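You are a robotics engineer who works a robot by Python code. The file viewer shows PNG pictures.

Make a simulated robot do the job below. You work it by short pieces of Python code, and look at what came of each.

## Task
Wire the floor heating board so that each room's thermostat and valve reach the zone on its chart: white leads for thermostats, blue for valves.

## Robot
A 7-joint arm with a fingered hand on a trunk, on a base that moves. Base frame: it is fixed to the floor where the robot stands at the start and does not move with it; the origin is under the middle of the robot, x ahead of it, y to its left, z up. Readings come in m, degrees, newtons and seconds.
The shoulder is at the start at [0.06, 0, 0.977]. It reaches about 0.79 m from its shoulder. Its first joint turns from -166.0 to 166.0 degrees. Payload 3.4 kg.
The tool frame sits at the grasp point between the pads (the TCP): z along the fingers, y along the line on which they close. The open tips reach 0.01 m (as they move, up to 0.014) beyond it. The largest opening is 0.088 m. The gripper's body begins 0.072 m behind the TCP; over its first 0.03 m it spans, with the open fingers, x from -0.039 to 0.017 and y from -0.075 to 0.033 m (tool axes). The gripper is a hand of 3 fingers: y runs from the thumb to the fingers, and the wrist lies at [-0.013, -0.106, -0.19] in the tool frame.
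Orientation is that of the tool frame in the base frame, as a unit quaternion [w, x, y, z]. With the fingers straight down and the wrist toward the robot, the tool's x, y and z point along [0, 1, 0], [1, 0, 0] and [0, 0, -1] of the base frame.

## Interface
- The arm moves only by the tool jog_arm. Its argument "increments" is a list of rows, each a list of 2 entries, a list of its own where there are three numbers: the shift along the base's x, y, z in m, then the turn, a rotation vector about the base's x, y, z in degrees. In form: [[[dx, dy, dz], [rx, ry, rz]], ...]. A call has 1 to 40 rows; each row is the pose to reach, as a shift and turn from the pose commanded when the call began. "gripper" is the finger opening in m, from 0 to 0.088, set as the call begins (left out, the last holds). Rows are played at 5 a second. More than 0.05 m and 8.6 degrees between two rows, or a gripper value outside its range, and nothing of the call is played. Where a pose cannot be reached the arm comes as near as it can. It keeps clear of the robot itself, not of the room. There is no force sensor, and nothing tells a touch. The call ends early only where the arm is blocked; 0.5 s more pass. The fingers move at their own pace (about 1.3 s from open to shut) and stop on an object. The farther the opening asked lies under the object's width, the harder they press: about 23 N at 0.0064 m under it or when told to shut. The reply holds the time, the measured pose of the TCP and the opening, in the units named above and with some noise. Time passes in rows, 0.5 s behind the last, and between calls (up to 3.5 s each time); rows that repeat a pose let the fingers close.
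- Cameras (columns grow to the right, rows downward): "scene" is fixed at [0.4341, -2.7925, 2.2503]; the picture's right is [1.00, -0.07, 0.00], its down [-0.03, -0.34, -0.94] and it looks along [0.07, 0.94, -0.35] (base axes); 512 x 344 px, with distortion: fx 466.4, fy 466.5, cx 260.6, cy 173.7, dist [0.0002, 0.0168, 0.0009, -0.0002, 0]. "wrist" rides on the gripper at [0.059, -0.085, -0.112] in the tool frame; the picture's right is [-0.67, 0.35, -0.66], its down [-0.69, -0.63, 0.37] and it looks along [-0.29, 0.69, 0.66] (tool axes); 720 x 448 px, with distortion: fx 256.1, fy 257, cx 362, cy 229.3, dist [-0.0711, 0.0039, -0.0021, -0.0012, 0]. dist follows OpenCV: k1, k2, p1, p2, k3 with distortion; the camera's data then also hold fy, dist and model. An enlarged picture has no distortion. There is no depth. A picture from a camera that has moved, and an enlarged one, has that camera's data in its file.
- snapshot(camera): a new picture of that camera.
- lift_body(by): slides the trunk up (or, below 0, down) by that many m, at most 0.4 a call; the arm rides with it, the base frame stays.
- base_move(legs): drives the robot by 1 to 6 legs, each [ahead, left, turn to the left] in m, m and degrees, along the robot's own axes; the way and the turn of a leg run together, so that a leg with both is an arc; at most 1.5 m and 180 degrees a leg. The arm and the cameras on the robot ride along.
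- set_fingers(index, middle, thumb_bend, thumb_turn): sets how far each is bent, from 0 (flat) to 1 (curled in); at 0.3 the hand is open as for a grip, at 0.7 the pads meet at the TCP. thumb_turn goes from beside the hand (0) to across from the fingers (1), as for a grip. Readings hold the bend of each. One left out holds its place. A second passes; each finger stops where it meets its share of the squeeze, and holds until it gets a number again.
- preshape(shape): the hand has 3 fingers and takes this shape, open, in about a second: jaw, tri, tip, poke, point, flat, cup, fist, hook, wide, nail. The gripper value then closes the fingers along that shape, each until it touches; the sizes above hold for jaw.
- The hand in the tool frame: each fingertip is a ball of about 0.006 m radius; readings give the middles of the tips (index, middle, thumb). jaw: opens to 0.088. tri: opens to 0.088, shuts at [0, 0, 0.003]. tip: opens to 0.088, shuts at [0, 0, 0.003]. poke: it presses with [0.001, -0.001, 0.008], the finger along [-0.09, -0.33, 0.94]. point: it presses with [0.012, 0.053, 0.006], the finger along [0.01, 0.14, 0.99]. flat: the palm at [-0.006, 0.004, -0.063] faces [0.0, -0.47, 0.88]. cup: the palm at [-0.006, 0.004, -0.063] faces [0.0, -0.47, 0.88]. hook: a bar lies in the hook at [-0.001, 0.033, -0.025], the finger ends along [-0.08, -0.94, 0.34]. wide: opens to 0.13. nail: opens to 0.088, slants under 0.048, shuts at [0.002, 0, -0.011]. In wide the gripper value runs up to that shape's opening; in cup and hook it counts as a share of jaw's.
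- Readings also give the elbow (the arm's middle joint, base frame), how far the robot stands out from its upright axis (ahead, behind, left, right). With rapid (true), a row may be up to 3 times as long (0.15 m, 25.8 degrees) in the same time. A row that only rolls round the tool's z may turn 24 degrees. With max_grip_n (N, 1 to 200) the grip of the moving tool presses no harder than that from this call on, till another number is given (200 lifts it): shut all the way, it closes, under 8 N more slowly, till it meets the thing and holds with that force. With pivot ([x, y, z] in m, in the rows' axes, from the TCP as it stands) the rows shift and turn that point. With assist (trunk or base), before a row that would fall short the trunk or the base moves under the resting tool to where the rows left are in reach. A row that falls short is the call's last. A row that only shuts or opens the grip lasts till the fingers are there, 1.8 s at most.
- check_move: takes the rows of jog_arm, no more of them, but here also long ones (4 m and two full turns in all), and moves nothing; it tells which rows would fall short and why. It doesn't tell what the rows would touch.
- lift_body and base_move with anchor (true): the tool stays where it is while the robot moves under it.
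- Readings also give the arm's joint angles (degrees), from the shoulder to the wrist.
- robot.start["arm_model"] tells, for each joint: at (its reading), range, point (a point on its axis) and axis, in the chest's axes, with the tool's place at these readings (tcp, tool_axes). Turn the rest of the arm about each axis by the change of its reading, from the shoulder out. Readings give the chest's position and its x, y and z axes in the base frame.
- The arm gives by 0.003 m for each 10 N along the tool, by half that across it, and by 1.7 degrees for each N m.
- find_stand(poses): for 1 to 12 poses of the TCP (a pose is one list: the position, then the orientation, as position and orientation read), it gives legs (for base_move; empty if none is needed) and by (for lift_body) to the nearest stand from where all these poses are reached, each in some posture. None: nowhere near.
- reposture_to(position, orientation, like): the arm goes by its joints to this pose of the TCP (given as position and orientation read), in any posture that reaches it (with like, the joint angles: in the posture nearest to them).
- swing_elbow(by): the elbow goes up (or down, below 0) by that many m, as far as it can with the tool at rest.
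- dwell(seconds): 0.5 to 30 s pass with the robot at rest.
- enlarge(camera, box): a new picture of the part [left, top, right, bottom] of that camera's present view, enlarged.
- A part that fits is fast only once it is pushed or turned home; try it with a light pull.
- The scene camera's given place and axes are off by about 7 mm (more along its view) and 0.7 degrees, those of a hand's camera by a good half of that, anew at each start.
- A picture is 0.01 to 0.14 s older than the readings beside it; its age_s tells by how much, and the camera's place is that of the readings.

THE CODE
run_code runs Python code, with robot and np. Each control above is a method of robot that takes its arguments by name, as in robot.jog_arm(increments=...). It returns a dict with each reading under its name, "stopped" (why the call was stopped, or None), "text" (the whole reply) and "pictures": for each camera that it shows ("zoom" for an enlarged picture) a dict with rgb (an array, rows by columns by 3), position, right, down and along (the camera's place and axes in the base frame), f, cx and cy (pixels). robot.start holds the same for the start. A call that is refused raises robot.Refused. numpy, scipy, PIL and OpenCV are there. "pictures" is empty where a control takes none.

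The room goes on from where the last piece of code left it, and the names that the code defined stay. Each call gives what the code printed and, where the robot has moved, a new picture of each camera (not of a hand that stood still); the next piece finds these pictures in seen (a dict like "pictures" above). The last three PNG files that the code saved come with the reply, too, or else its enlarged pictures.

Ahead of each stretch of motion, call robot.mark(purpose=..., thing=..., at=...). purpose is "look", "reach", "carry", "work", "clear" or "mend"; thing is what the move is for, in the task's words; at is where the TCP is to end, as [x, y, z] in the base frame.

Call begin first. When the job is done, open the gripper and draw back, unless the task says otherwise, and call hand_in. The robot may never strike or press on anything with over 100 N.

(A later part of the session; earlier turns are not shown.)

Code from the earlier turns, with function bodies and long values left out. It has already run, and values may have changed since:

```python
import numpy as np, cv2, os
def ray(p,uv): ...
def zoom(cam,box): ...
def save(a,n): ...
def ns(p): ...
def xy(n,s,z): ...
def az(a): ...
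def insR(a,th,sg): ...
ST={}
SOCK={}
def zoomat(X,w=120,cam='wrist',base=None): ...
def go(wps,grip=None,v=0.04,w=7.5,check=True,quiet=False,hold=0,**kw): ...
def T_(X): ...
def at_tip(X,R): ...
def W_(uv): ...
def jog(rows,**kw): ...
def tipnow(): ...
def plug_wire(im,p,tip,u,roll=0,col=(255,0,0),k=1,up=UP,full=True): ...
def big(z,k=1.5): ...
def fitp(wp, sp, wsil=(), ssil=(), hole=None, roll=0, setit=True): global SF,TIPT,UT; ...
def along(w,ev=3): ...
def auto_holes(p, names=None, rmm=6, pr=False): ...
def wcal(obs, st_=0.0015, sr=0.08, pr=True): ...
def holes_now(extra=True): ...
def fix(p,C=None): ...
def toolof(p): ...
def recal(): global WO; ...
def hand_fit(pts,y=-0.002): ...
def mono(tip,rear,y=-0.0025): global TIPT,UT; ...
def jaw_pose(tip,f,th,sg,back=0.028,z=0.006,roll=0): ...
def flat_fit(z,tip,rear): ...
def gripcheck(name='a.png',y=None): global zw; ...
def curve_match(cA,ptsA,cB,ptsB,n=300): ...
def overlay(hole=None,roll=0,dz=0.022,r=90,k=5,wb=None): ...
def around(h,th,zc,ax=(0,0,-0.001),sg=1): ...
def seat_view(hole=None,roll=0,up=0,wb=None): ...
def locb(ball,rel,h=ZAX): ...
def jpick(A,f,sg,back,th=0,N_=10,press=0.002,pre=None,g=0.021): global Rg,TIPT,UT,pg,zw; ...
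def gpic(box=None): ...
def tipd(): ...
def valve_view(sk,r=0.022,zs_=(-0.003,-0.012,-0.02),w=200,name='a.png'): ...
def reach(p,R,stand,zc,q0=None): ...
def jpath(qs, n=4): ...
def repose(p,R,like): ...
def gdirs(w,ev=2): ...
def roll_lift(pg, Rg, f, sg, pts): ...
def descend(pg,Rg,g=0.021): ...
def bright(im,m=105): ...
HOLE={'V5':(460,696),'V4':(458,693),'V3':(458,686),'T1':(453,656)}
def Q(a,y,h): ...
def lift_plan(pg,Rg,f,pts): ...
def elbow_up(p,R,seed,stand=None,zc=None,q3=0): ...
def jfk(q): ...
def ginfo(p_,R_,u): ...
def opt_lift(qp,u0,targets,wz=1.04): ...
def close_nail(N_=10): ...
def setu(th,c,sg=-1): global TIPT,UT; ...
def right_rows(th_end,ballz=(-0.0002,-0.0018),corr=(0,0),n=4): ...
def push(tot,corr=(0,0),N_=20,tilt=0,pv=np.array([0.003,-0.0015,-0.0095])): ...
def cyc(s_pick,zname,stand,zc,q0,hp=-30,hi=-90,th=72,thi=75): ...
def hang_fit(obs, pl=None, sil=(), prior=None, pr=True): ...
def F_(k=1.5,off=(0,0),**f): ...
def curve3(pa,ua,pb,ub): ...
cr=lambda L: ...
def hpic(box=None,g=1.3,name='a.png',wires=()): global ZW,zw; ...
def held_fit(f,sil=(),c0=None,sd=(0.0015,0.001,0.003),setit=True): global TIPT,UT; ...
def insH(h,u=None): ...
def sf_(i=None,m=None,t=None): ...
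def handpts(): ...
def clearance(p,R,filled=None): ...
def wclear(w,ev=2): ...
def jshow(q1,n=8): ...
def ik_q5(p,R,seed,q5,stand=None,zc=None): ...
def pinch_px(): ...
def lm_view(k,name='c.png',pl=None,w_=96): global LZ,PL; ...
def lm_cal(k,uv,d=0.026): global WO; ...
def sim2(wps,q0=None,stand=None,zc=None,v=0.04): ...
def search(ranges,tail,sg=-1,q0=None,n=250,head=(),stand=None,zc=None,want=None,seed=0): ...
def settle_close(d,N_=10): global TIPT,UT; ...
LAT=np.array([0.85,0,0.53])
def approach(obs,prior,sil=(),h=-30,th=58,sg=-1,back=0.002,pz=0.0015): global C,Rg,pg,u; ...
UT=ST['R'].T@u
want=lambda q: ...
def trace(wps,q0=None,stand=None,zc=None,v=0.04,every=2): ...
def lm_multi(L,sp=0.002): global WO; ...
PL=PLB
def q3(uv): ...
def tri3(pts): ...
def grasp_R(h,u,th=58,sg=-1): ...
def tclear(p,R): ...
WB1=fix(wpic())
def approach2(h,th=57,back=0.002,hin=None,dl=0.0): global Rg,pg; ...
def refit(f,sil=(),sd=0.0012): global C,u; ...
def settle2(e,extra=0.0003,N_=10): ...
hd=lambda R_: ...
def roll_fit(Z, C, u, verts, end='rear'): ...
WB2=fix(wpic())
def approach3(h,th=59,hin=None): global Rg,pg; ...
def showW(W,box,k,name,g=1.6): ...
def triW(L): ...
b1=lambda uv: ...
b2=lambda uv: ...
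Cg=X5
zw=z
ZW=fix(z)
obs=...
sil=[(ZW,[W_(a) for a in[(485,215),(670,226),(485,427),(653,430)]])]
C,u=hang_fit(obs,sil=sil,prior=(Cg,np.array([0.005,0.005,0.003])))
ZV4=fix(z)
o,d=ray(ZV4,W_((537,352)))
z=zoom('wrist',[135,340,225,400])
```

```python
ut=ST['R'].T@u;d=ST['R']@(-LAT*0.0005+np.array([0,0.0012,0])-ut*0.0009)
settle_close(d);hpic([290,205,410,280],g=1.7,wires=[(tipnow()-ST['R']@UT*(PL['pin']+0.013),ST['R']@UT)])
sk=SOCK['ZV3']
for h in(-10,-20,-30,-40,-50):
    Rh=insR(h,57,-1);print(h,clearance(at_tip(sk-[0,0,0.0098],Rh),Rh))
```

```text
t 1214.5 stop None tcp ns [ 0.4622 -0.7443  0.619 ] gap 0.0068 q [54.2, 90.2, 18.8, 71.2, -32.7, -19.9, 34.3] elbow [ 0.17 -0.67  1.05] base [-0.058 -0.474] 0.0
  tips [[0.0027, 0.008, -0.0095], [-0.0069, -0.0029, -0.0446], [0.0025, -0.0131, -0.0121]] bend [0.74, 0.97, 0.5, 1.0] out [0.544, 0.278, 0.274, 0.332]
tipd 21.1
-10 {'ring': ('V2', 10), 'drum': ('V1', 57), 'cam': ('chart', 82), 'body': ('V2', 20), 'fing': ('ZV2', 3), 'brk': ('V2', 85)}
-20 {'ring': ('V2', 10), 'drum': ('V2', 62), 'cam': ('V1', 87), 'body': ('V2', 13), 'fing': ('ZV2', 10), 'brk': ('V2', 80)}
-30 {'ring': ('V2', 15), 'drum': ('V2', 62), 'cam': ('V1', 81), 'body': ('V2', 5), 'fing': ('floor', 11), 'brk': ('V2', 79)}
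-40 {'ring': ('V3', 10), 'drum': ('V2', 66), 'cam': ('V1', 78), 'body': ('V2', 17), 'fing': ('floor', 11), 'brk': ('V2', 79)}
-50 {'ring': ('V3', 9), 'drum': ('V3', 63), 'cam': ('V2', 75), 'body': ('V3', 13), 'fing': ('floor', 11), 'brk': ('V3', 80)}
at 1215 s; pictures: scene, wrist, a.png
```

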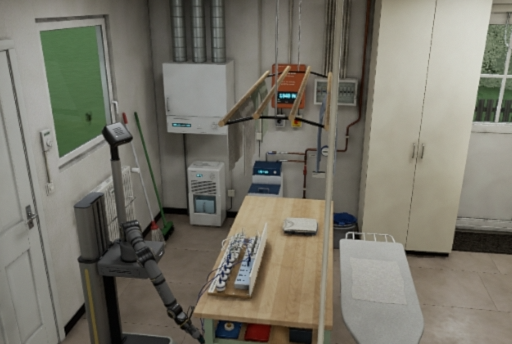

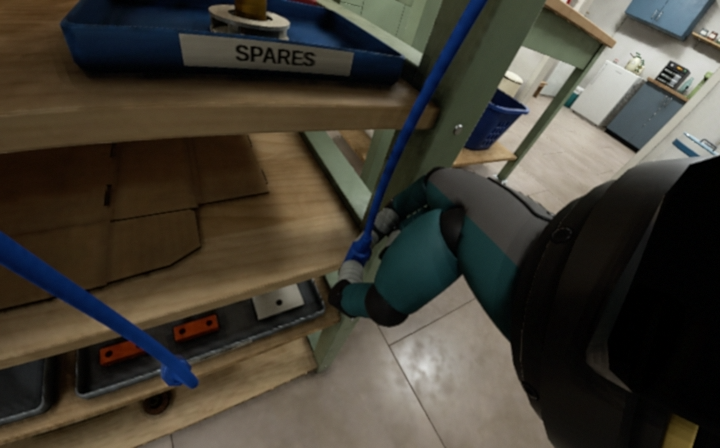

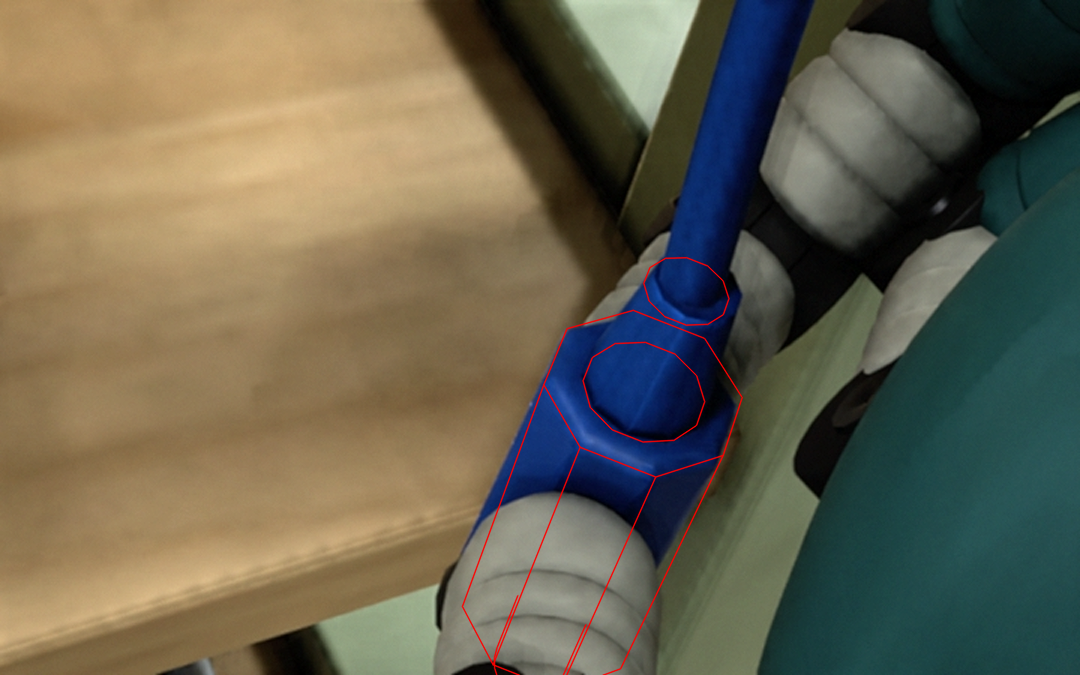

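```python
Rh=insR(-43,58,-1);ph=at_tip(sk+[0,0,0.008],Rh)
head=[(ST['p']+az(-20)*0.04+[0,0,0.025],ST['R'])]
wp,r=search([[(0.365,0.385),(-0.78,-0.75),(0.80,0.88),(-45,-20),(55,75)],[(0.39,0.42),(-0.76,-0.70),(1.04,1.08),(-50,-10),(55,75)],[(0.53,0.56),(-0.68,-0.63),(1.12,1.135),(-45,-30),(55,65)]],[(ph+xy(0.0,-0.02,0.09),Rh),(ph,Rh)],head=head,n=250,want=lambda q:300*(q[1]<0))
trace(wp[:-2],every=3)
assert r['jump']<22 and r['margin']>=4
robot.mark(purpose='carry',thing='blue lead of the HALL valve',at=ph.tolist())
go(wp[:-2],v=0.04);print(tipd())
sk0=sk;sk=tipnow().copy();overlay(None,wb=[290,205,410,280],dz=0.018);sk=sk0
z=zoomat(xy(0.52,-0.63,1.02),100,'scene');save(big(z),'c.png')
```

```text
[[0.371, -0.764, 0.837, -36.979, 75.0], [0.42, -0.76, 1.062, -26.834, 74.8], [0.552, -0.648, 1.131, -33.755, 60.713]] {'q': [12.0, 49.0, 6.0, 70.0, -25.0, 15.0, 69.0], 'err': np.float64(0.0), 'margin': 28, 'jump': 10, 'travel': 489}
0 [ 0.451 -0.75   0.624] [56.0, 88.0, 19.0, 75.0, -34.0, -21.0, 34.0] elb [ 0.16 -0.68  1.06] wr [ 0.3  -0.74  0.78] hand-table 89
3 [ 0.395 -0.763  0.709] [58.0, 65.0, 13.0, 101.0, -26.0, -24.0, 30.0] elb [ 0.14 -0.68  1.16] wr [ 0.26 -0.74  0.88] hand-table 69
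6 [ 0.372 -0.764  0.825] [52.0, 37.0, 9.0, 117.0, -16.0, -13.0, 28.0] elb [ 0.12 -0.62  1.27] wr [ 0.26 -0.72  1.  ] hand-table 56
9 [ 0.382 -0.764  0.943] [51.0, 18.0, 11.0, 117.0, -12.0, 6.0, 32.0] elb [ 0.08 -0.56  1.32] wr [ 0.27 -0.71  1.12] hand-table 105
12 [ 0.417 -0.761  1.057] [43.0, 11.0, 8.0, 103.0, -15.0, 28.0, 43.0] elb [ 0.07 -0.53  1.33] wr [ 0.31 -0.69  1.24] hand-table 198
15 [ 0.495 -0.701  1.117] [38.0, 14.0, 13.0, 90.0, -9.0, 34.0, 46.0] elb [ 0.08 -0.53  1.32] wr [ 0.36 -0.66  1.28] hand-table 249
18 [ 0.552 -0.648  1.131] [31.0, 19.0, 14.0, 82.0, -14.0, 34.0, 55.0] elb [ 0.11 -0.53  1.31] wr [ 0.41 -0.62  1.29] hand-table 261
t 1219.1 stop None tcp ns [ 0.5531 -0.6485  1.1292] gap 0.0078 q [28.6, 19.7, 11.4, 81.6, -11.8, 33.6, 53.6] elbow [ 0.11 -0.52  1.31] base [-0.058 -0.474] 0.0
  tips [[0.0037, 0.0089, -0.0118], [-0.0069, -0.0022, -0.0491], [0.0031, -0.0125, -0.0122]] bend [0.74, 1.0, 0.5, 1.0] out [0.631, 0.278, 0.274, 0.271]
  err mm [ 0.7 -0.8 -1.5] deg [-0.24  0.09  0.12] rows 19
21.400000000000002
sock in wrist pic [521.9812 679.0876] in scene pic [455.0673 656.6439]
tip-sock [0. 0. 0.] u [ 0.0087 -0.008  -0.9999]
at 1219 s; pictures: scene, wrist, a.png, b.png, c.png
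```

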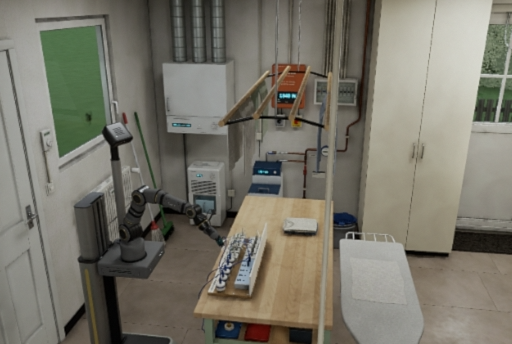

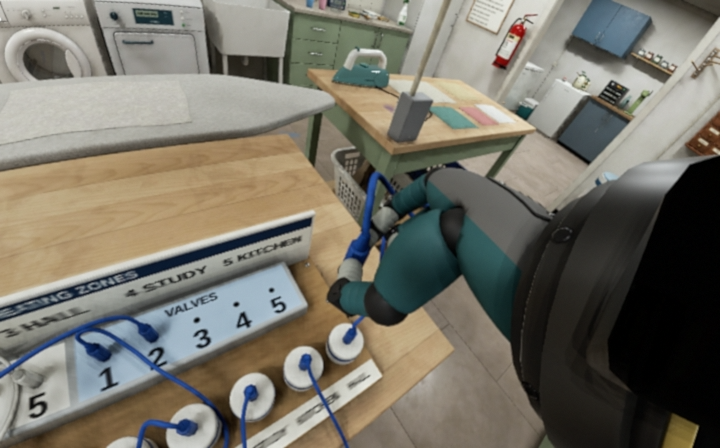

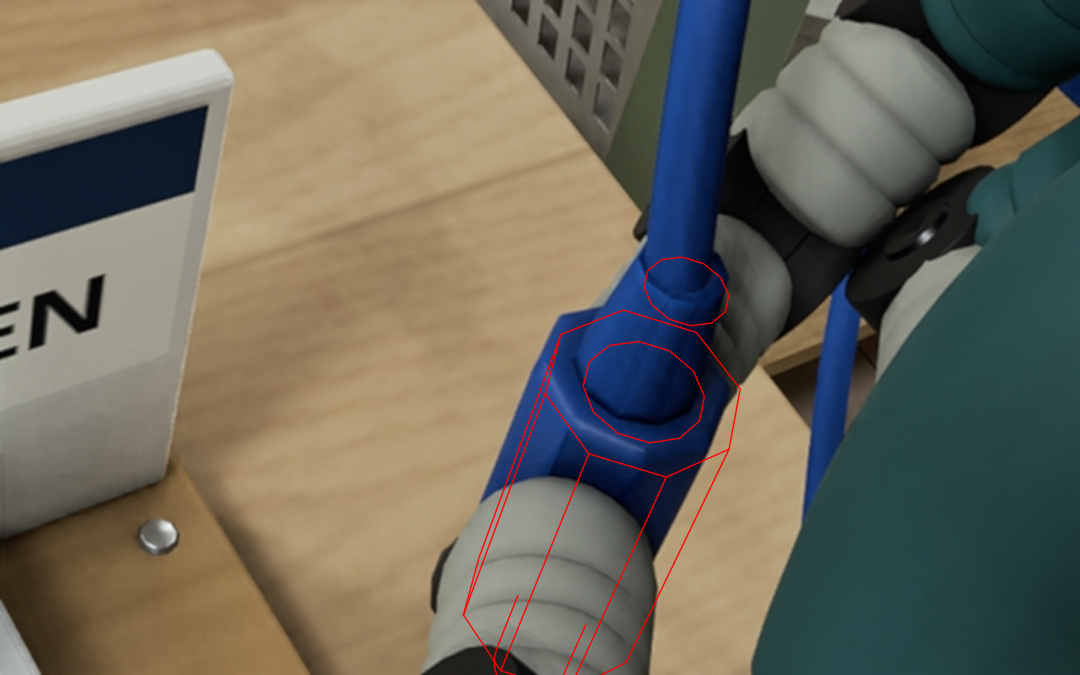

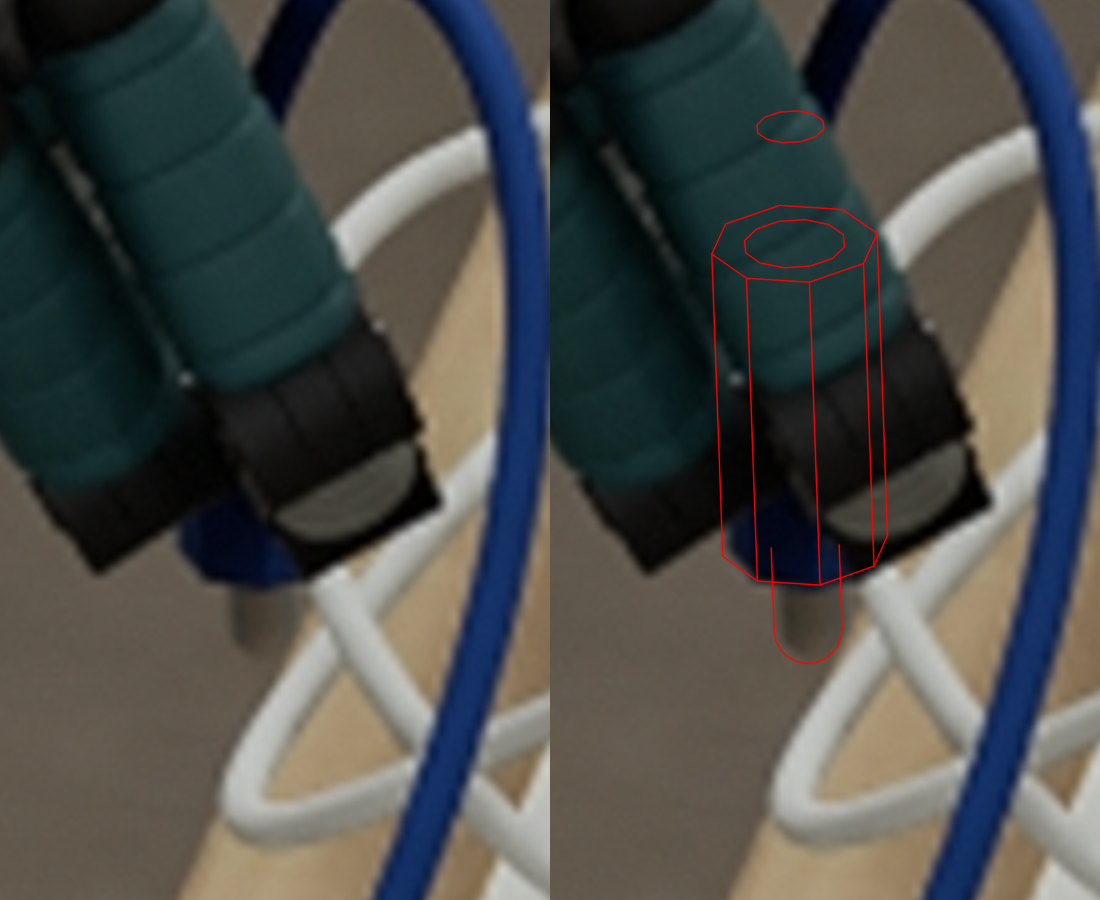

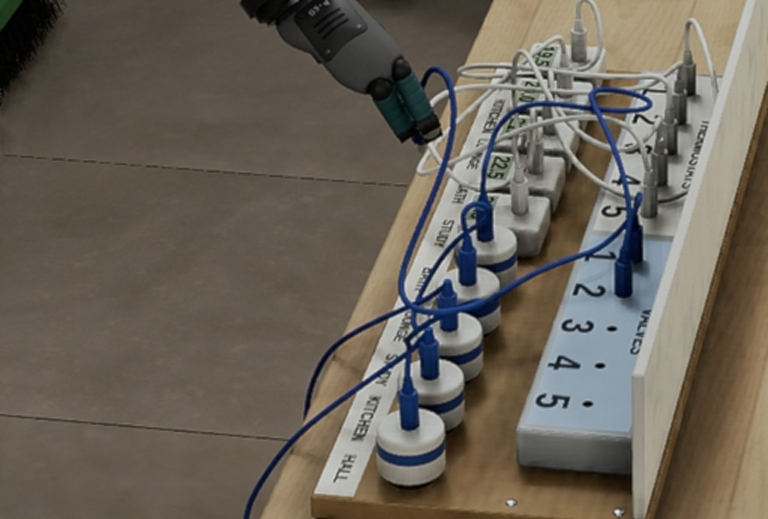

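```python
sk=tipnow().copy()
T,u=fitp(dict(rel=(682,273),rear=(638,372)),dict(ball=(463,628),front=(459,548)))
sk=SOCK['ZV3']
for h in(-40,-45,-50):
    Rh=insH(h);print(h,clearance(at_tip(sk-[0,0,0.0098],Rh),Rh))
Rh=insH(-44);ph=at_tip(sk+[0,0,0.007],Rh)
w=[(ph+xy(-0.02,-0.025,0.10),Rh),(ph+xy(-0.001,-0.003,0.035),Rh),(ph,Rh)];print(sim2(w));wclear(w)
```

```text
res [-0.  -0.5 -0.6  0.8  0.9 -0.1 -0.4 -0.3  0.9]
u ns [-0.0241  0.0313 -0.9992] u tool [-0.4883 -0.0428  0.8716] th 60.7 tip tool [-10.1  -2.5  12.8] tip-sock [ 0.1  0.9 -0.3] sd [0.4  1.31 0.67]
-40 {'ring': ('V3', 15), 'drum': ('V2', 65), 'cam': ('V1', 74), 'body': ('V2', 14), 'fing': ('floor', 13), 'brk': ('V2', 80)}
-45 {'ring': ('V3', 13), 'drum': ('V3', 68), 'cam': ('V1', 73), 'body': ('V2', 20), 'fing': ('floor', 13), 'brk': ('V2', 80)}
-50 {'ring': ('V3', 12), 'drum': ('V3', 66), 'cam': ('V1', 74), 'body': ('V3', 17), 'fing': ('chart', 11), 'brk': ('V2', 81)}
{'q': [8.0, 48.0, 2.0, 70.0, -25.0, 15.0, 69.0], 'err': np.float64(0.0), 'margin': 65, 'jump': 5, 'travel': 119}
0 tip [-97. -94. 180.] {'ring': ('V4', 216), 'drum': ('V4', 278), 'cam': ('V3', 265), 'body': ('V5', 192), 'fing': ('V5', 158), 'brk': ('V4', 265)}
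2 tip [-57. -60. 154.] {'ring': ('V3', 180), 'drum': ('V3', 239), 'cam': ('V2', 234), 'body': ('V4', 164), 'fing': ('V3', 135), 'brk': ('V3', 235)}
4 tip [-20. -25. 106.] {'ring': ('V3', 124), 'drum': ('V3', 181), 'cam': ('V2', 184), 'body': ('V3', 114), 'fing': ('chart', 82), 'brk': ('V3', 186)}
6 tip [-1. -3. 42.] {'ring': ('V3', 62), 'drum': ('V2', 117), 'cam': ('V1', 123), 'body': ('V3', 56), 'fing': ('chart', 22), 'brk': ('V2', 128)}
8 tip [-0. -0.  7.] {'ring': ('V3', 29), 'drum': ('V2', 83), 'cam': ('V1', 89), 'body': ('V2', 27), 'fing': ('chart', 15), 'brk': ('V2', 95)}
8 tip [-0. -0.  7.] {'ring': ('V3', 29), 'drum': ('V2', 83), 'cam': ('V1', 89), 'body': ('V2', 27), 'fing': ('chart', 15), 'brk': ('V2', 95)}
at 1219 s; pictures: a.png, b.png
```

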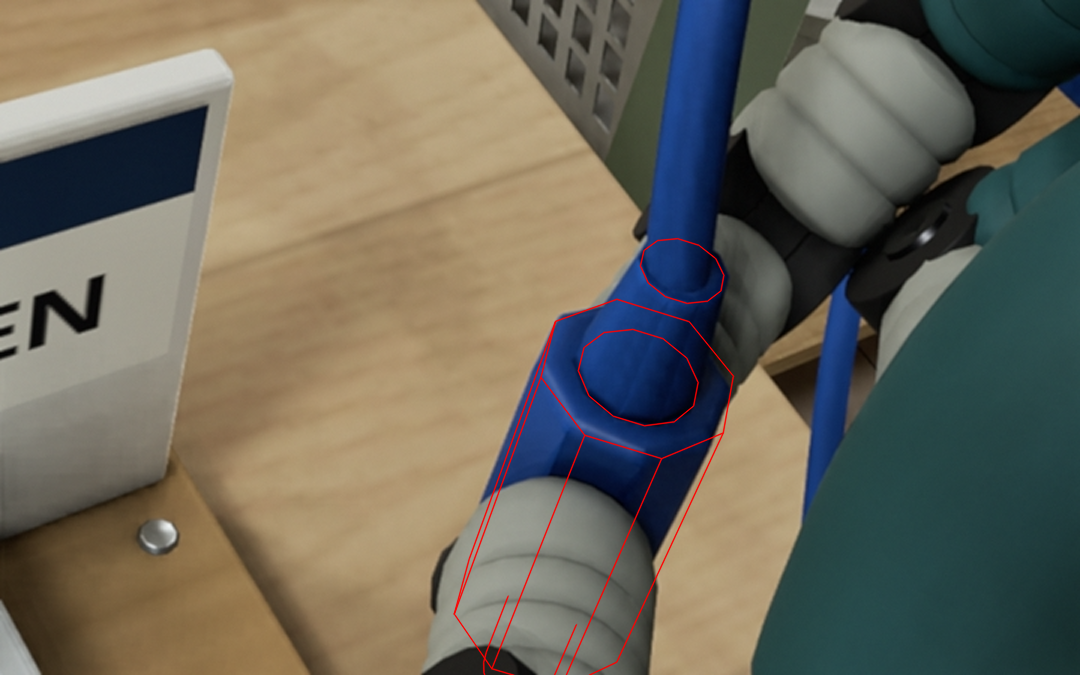

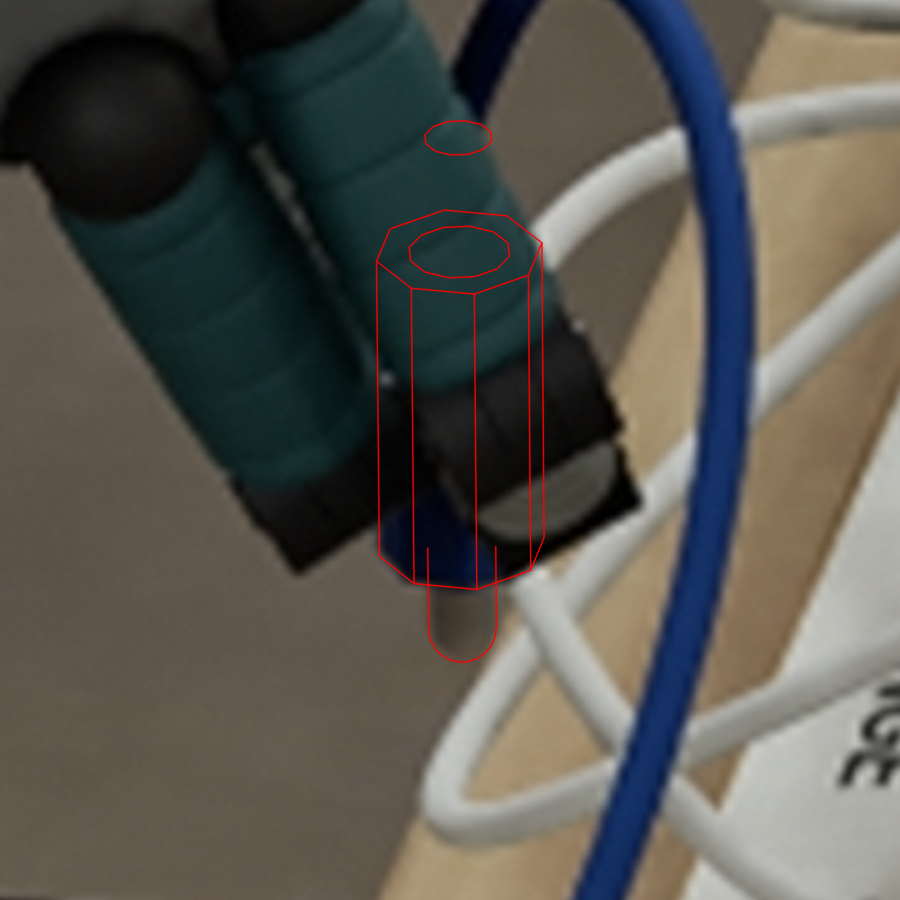

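```python
Rh=insH(-40);ph=at_tip(sk+[0,0,0.007],Rh)
w=[(ph+xy(-0.02,-0.025,0.10),Rh),(ph+xy(-0.001,-0.003,0.035),Rh),(ph,Rh)]
go(w,v=0.032);print(tipd())
overlay(None,wb=[290,205,410,280]);lm_view('ZV2');LZ4=LZ
```

```text
t 1221.6 stop None tcp ns [ 0.6585 -0.545   0.9532] gap 0.0077 q [4.7, 48.1, -2.2, 70.8, -30.0, 16.1, 79.4] elbow [ 0.22 -0.49  1.23] base [-0.058 -0.474] 0.0
  tips [[0.0037, 0.0089, -0.0118], [-0.0069, -0.0022, -0.0491], [0.003, -0.0119, -0.0118]] bend [0.74, 1.0, 0.5, 1.0] out [0.739, 0.278, 0.274, 0.271]
  err mm [ 0.   1.4 -0.1] deg [-0.14 -0.05  0.01] rows 10
20.8
sock in wrist pic [506.5127 729.6436] in scene pic [449.3035 685.7028]
tip-sock [0.1 1.4 6.9] u [ 0.0014 -0.0021 -1.    ]
mm per px 0.05942723580564926
at 1222 s; pictures: scene, wrist, a.png, b.png, c.png
```

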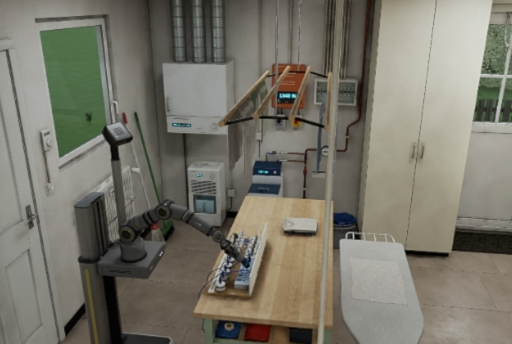

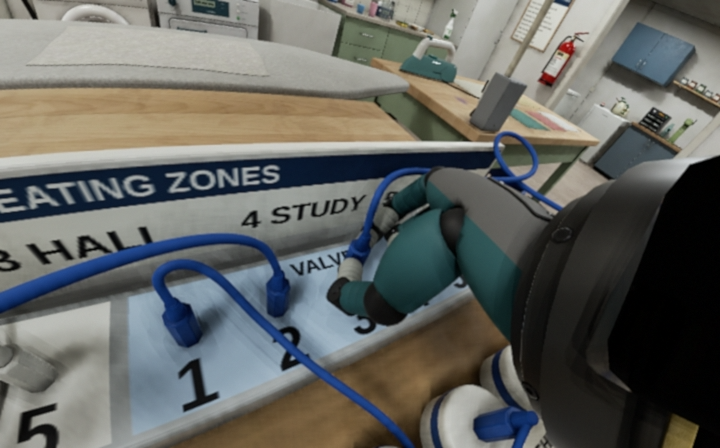

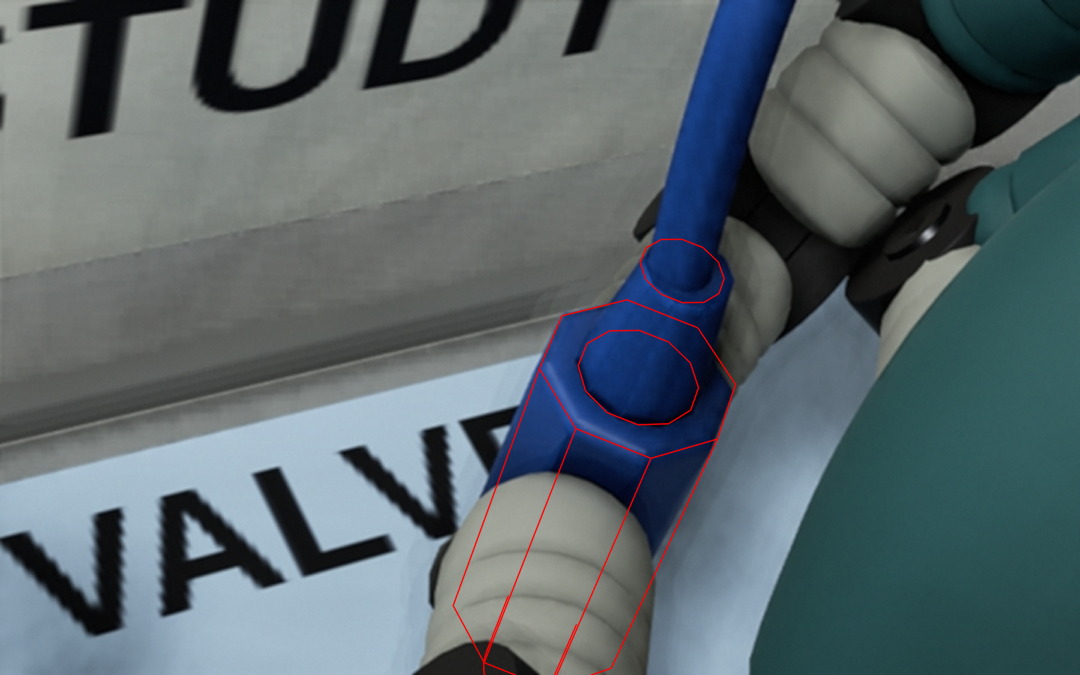

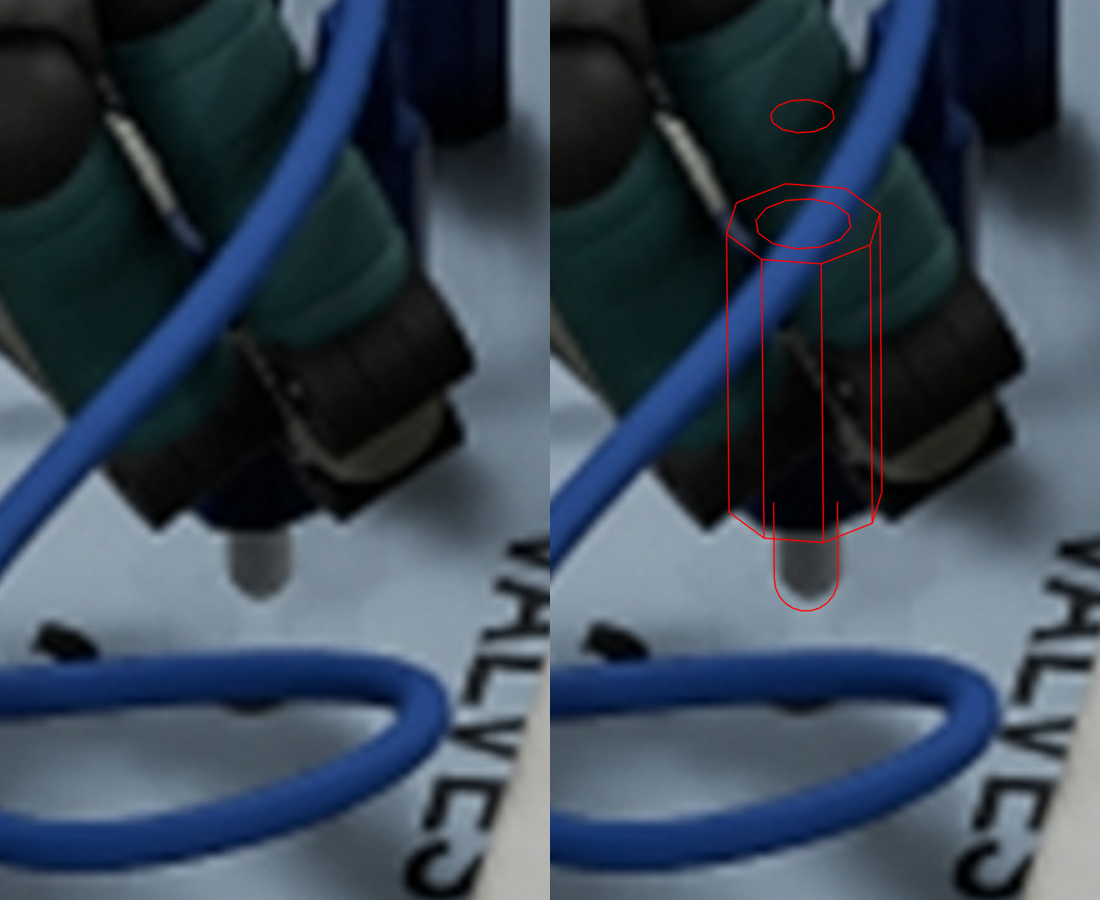

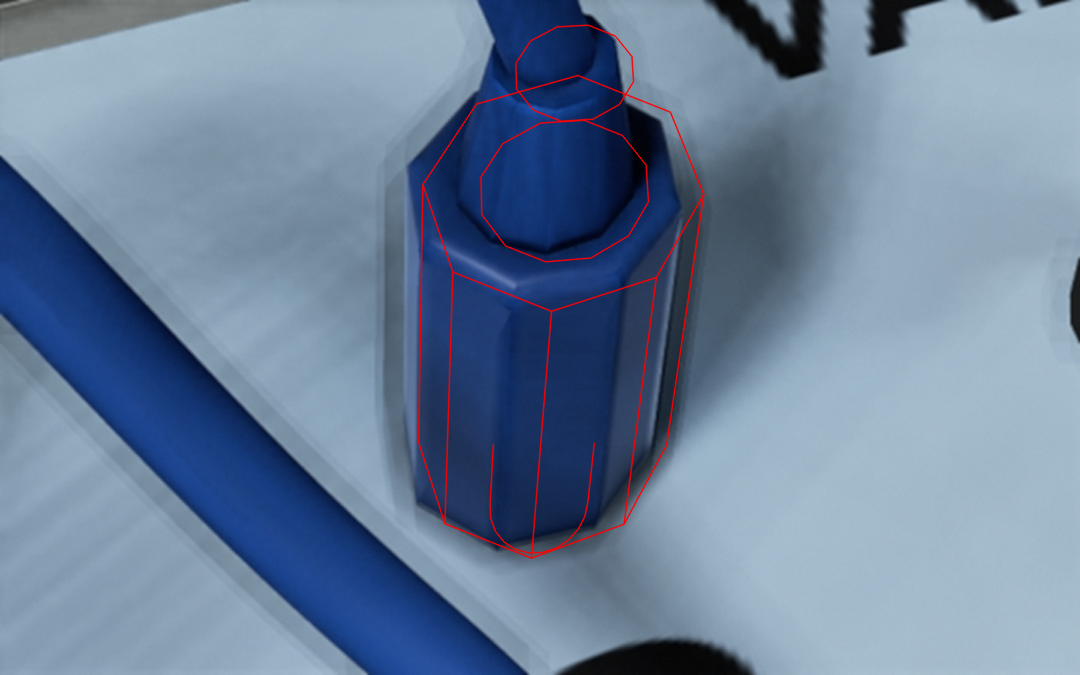

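```python
HOLE['ZV3']=(452,690)
lm_multi([(LZ4,'ZV2',(547,180),0.026)])
T,u=fitp(dict(rel=(687,275),rear=(640,374)),dict(ball=(460,569),front=(458,493)),hole=HOLE['ZV3'])
```

```text
ZV2 [-0.62 -0.66 -0.22]
WO += [-0.61 -0.64 -0.21]
res [ 0.  -0.2  0.1  0.1 -0.2  0.2  0.6 -0.  -0.8]
u ns [ 0.0594 -0.0102 -0.9982] u tool [-0.4541  0.0008  0.8909] th 63.0 tip tool [-8.3 -1.8 12.3] tip-sock [0.8 1.1 8. ] sd [0.31 1.14 0.68]
at 1222 s; pictures: a.png, b.png
```

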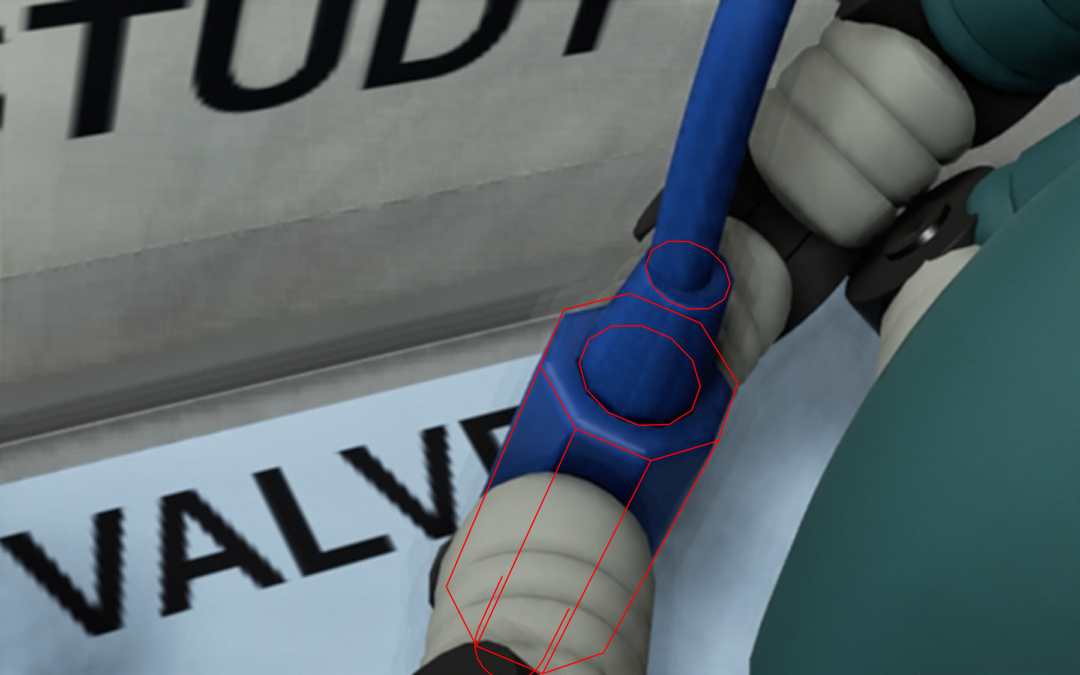

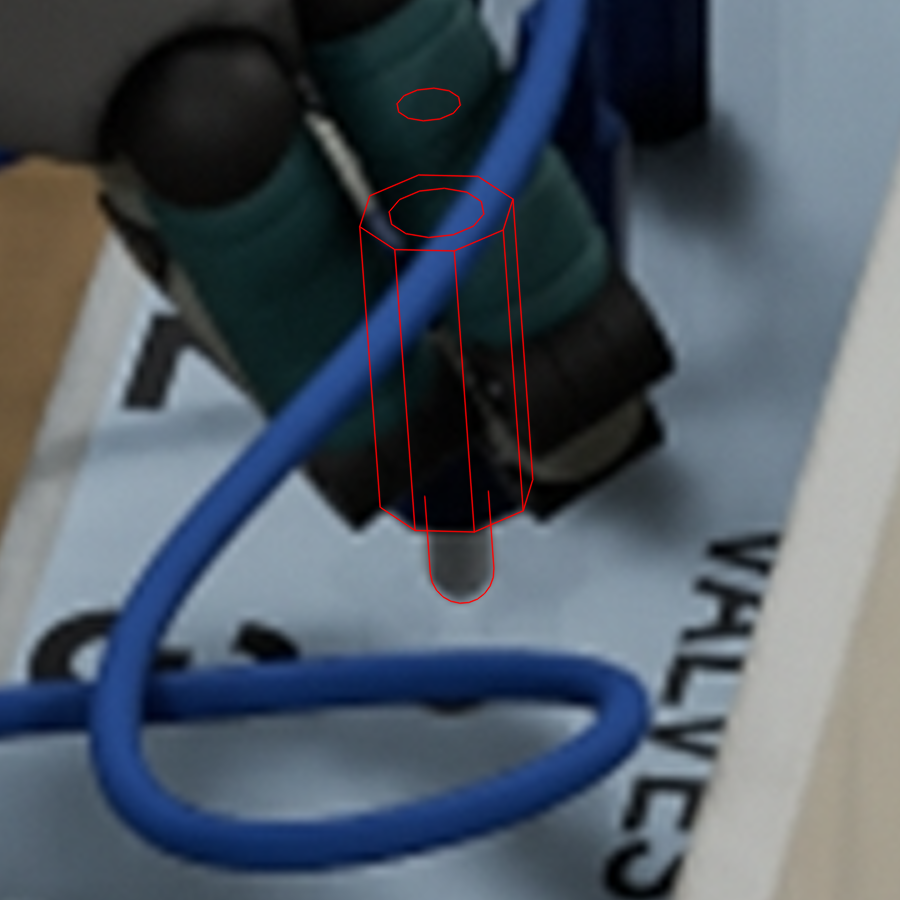

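```python
robot.mark(purpose='work',thing='blue lead of the HALL valve into zone 3',at=(at_tip(sk-[0,0,0.0098],ST['R'])).tolist())
c=xy(-0.6,-0.9,0)*1e-3;c2=xy(0.1,-0.9,0)*1e-3;p0=ST['p'].copy()
jog([c+[0,0,-0.003],c+[0,0,-0.0062],c+[0,0,-0.0085],(c+c2)/2+[0,0,-0.0105],c2+[0,0,-0.0123]])
print((ns(ST['p']-p0)*1e3).round(1),tipd())
overlay(HOLE['ZV3'],wb=[290,205,410,280]);lm_view('ZV2')
```

```text
t 1223.0 stop None tcp ns [ 0.6571 -0.5471  0.9423] gap 0.0082 q [4.2, 49.5, -3.2, 70.6, -30.0, 14.8, 80.1] elbow [ 0.22 -0.49  1.22] base [-0.058 -0.474] 0.0
  tips [[0.0037, 0.0089, -0.0118], [-0.0069, -0.0022, -0.0491], [0.0037, -0.0125, -0.0123]] bend [0.74, 1.0, 0.5, 1.0] out [0.74, 0.278, 0.274, 0.271]
[ -0.8  -1.5 -10.7] 21.400000000000002
sock in wrist pic [505.0537 642.6826] in scene pic [449.3035 685.7028]
tip-sock [-0.  -0.4 -2.6] u [ 0.0582 -0.0115 -0.9982]
mm per px 0.05618170416927809
at 1223 s; pictures: scene, wrist, a.png, b.png, c.png
```

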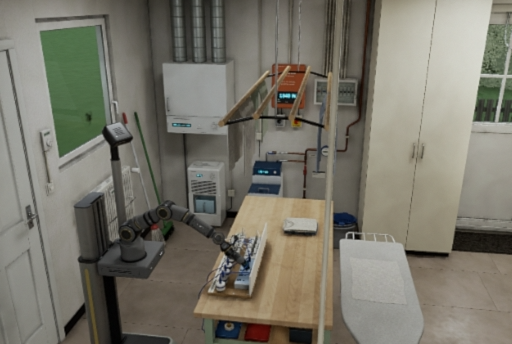

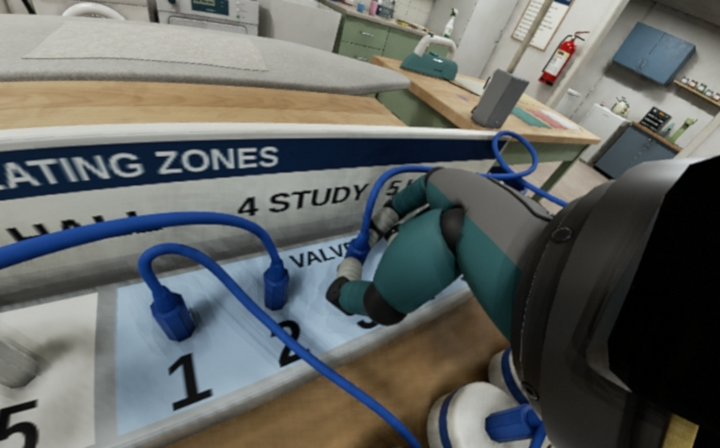

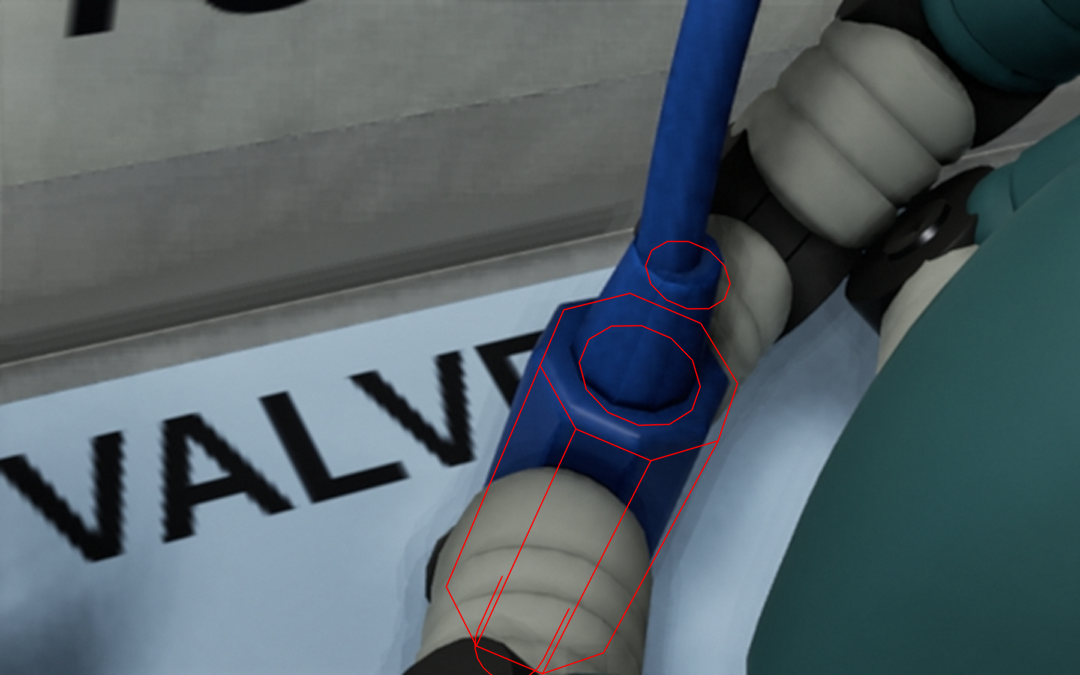

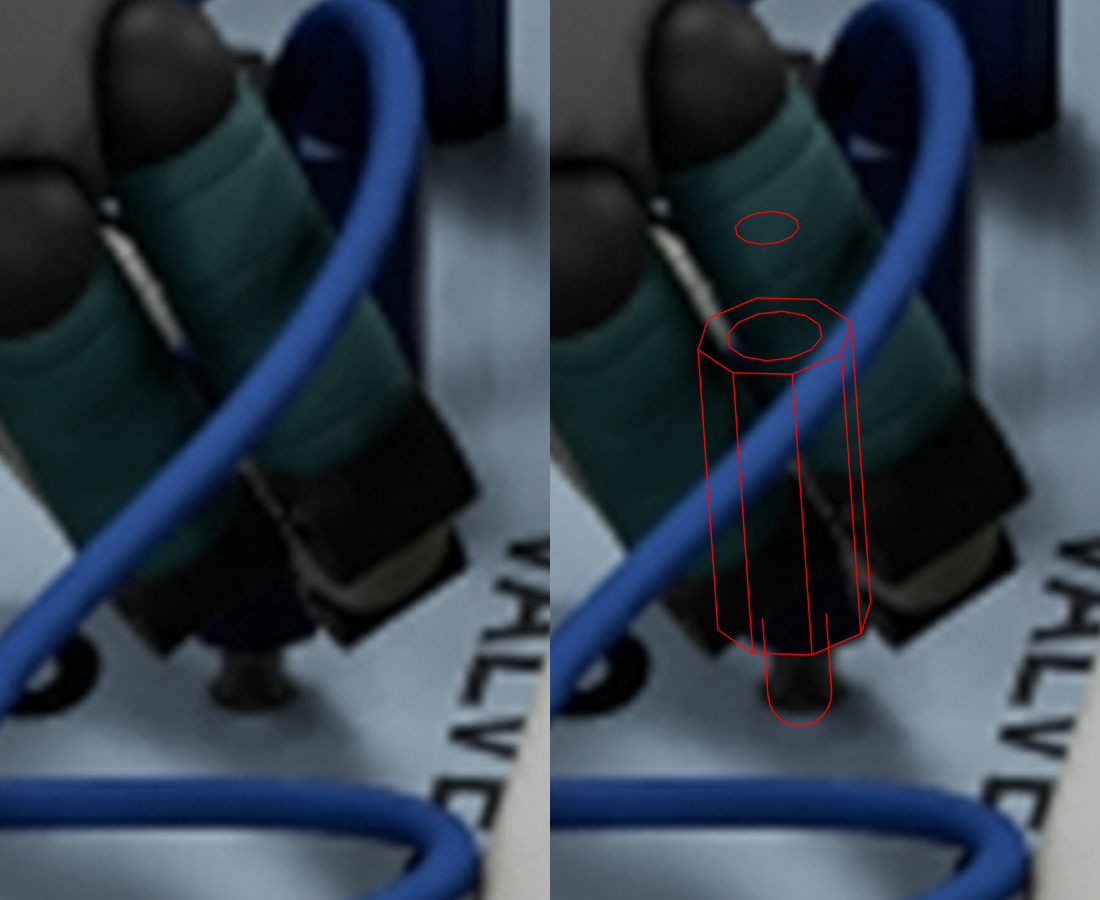

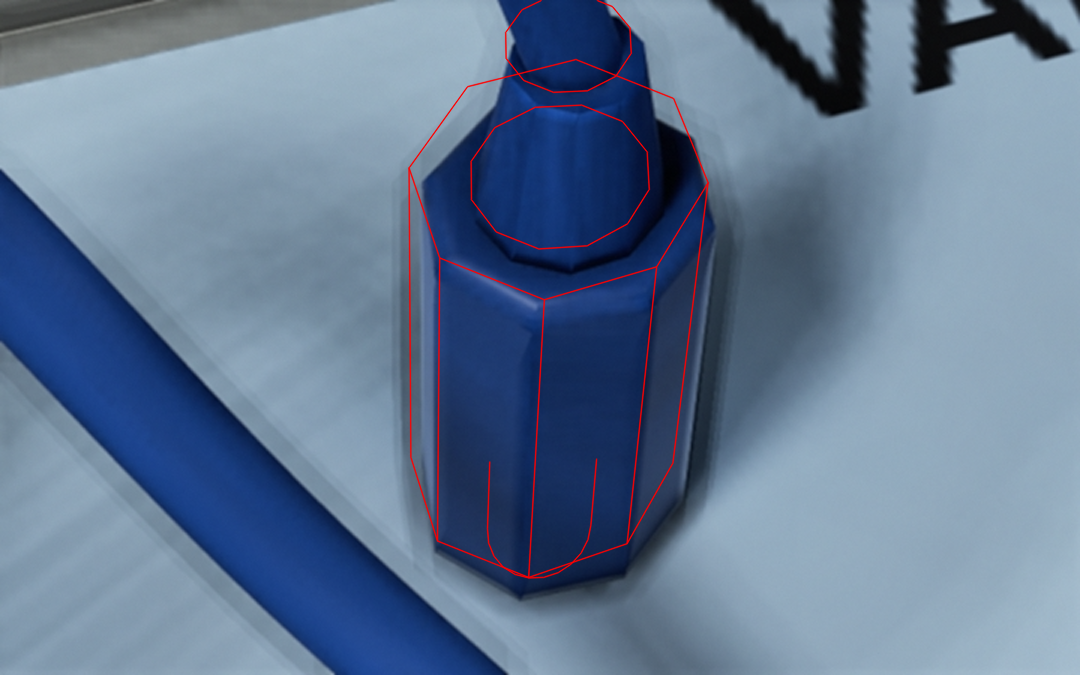

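```python
push(0.012,(0,0),22);print(tipd())
seat_view(HOLE['ZV3'],wb=[290,205,410,280])
```

```text
t 1224.3 stop None tcp ns [ 0.6578 -0.5474  0.9331] gap 0.0069 q [3.5, 50.6, -4.3, 70.7, -30.1, 13.4, 81.0] elbow [ 0.23 -0.49  1.22] base [-0.058 -0.474] 0.0
  tips [[0.0037, 0.0089, -0.0118], [-0.0067, -0.0021, -0.0499], [0.0037, -0.0125, -0.0123]] bend [0.75, 1.0, 0.5, 1.0] out [0.739, 0.278, 0.274, 0.271]
moved [ 0.6 -0.3 -9.2]
21.400000000000002
sock in wrist pic [535.5834 578.0126] in scene pic [449.3035 685.7028]
at 1224 s; pictures: scene, wrist, a.png, b.png
```

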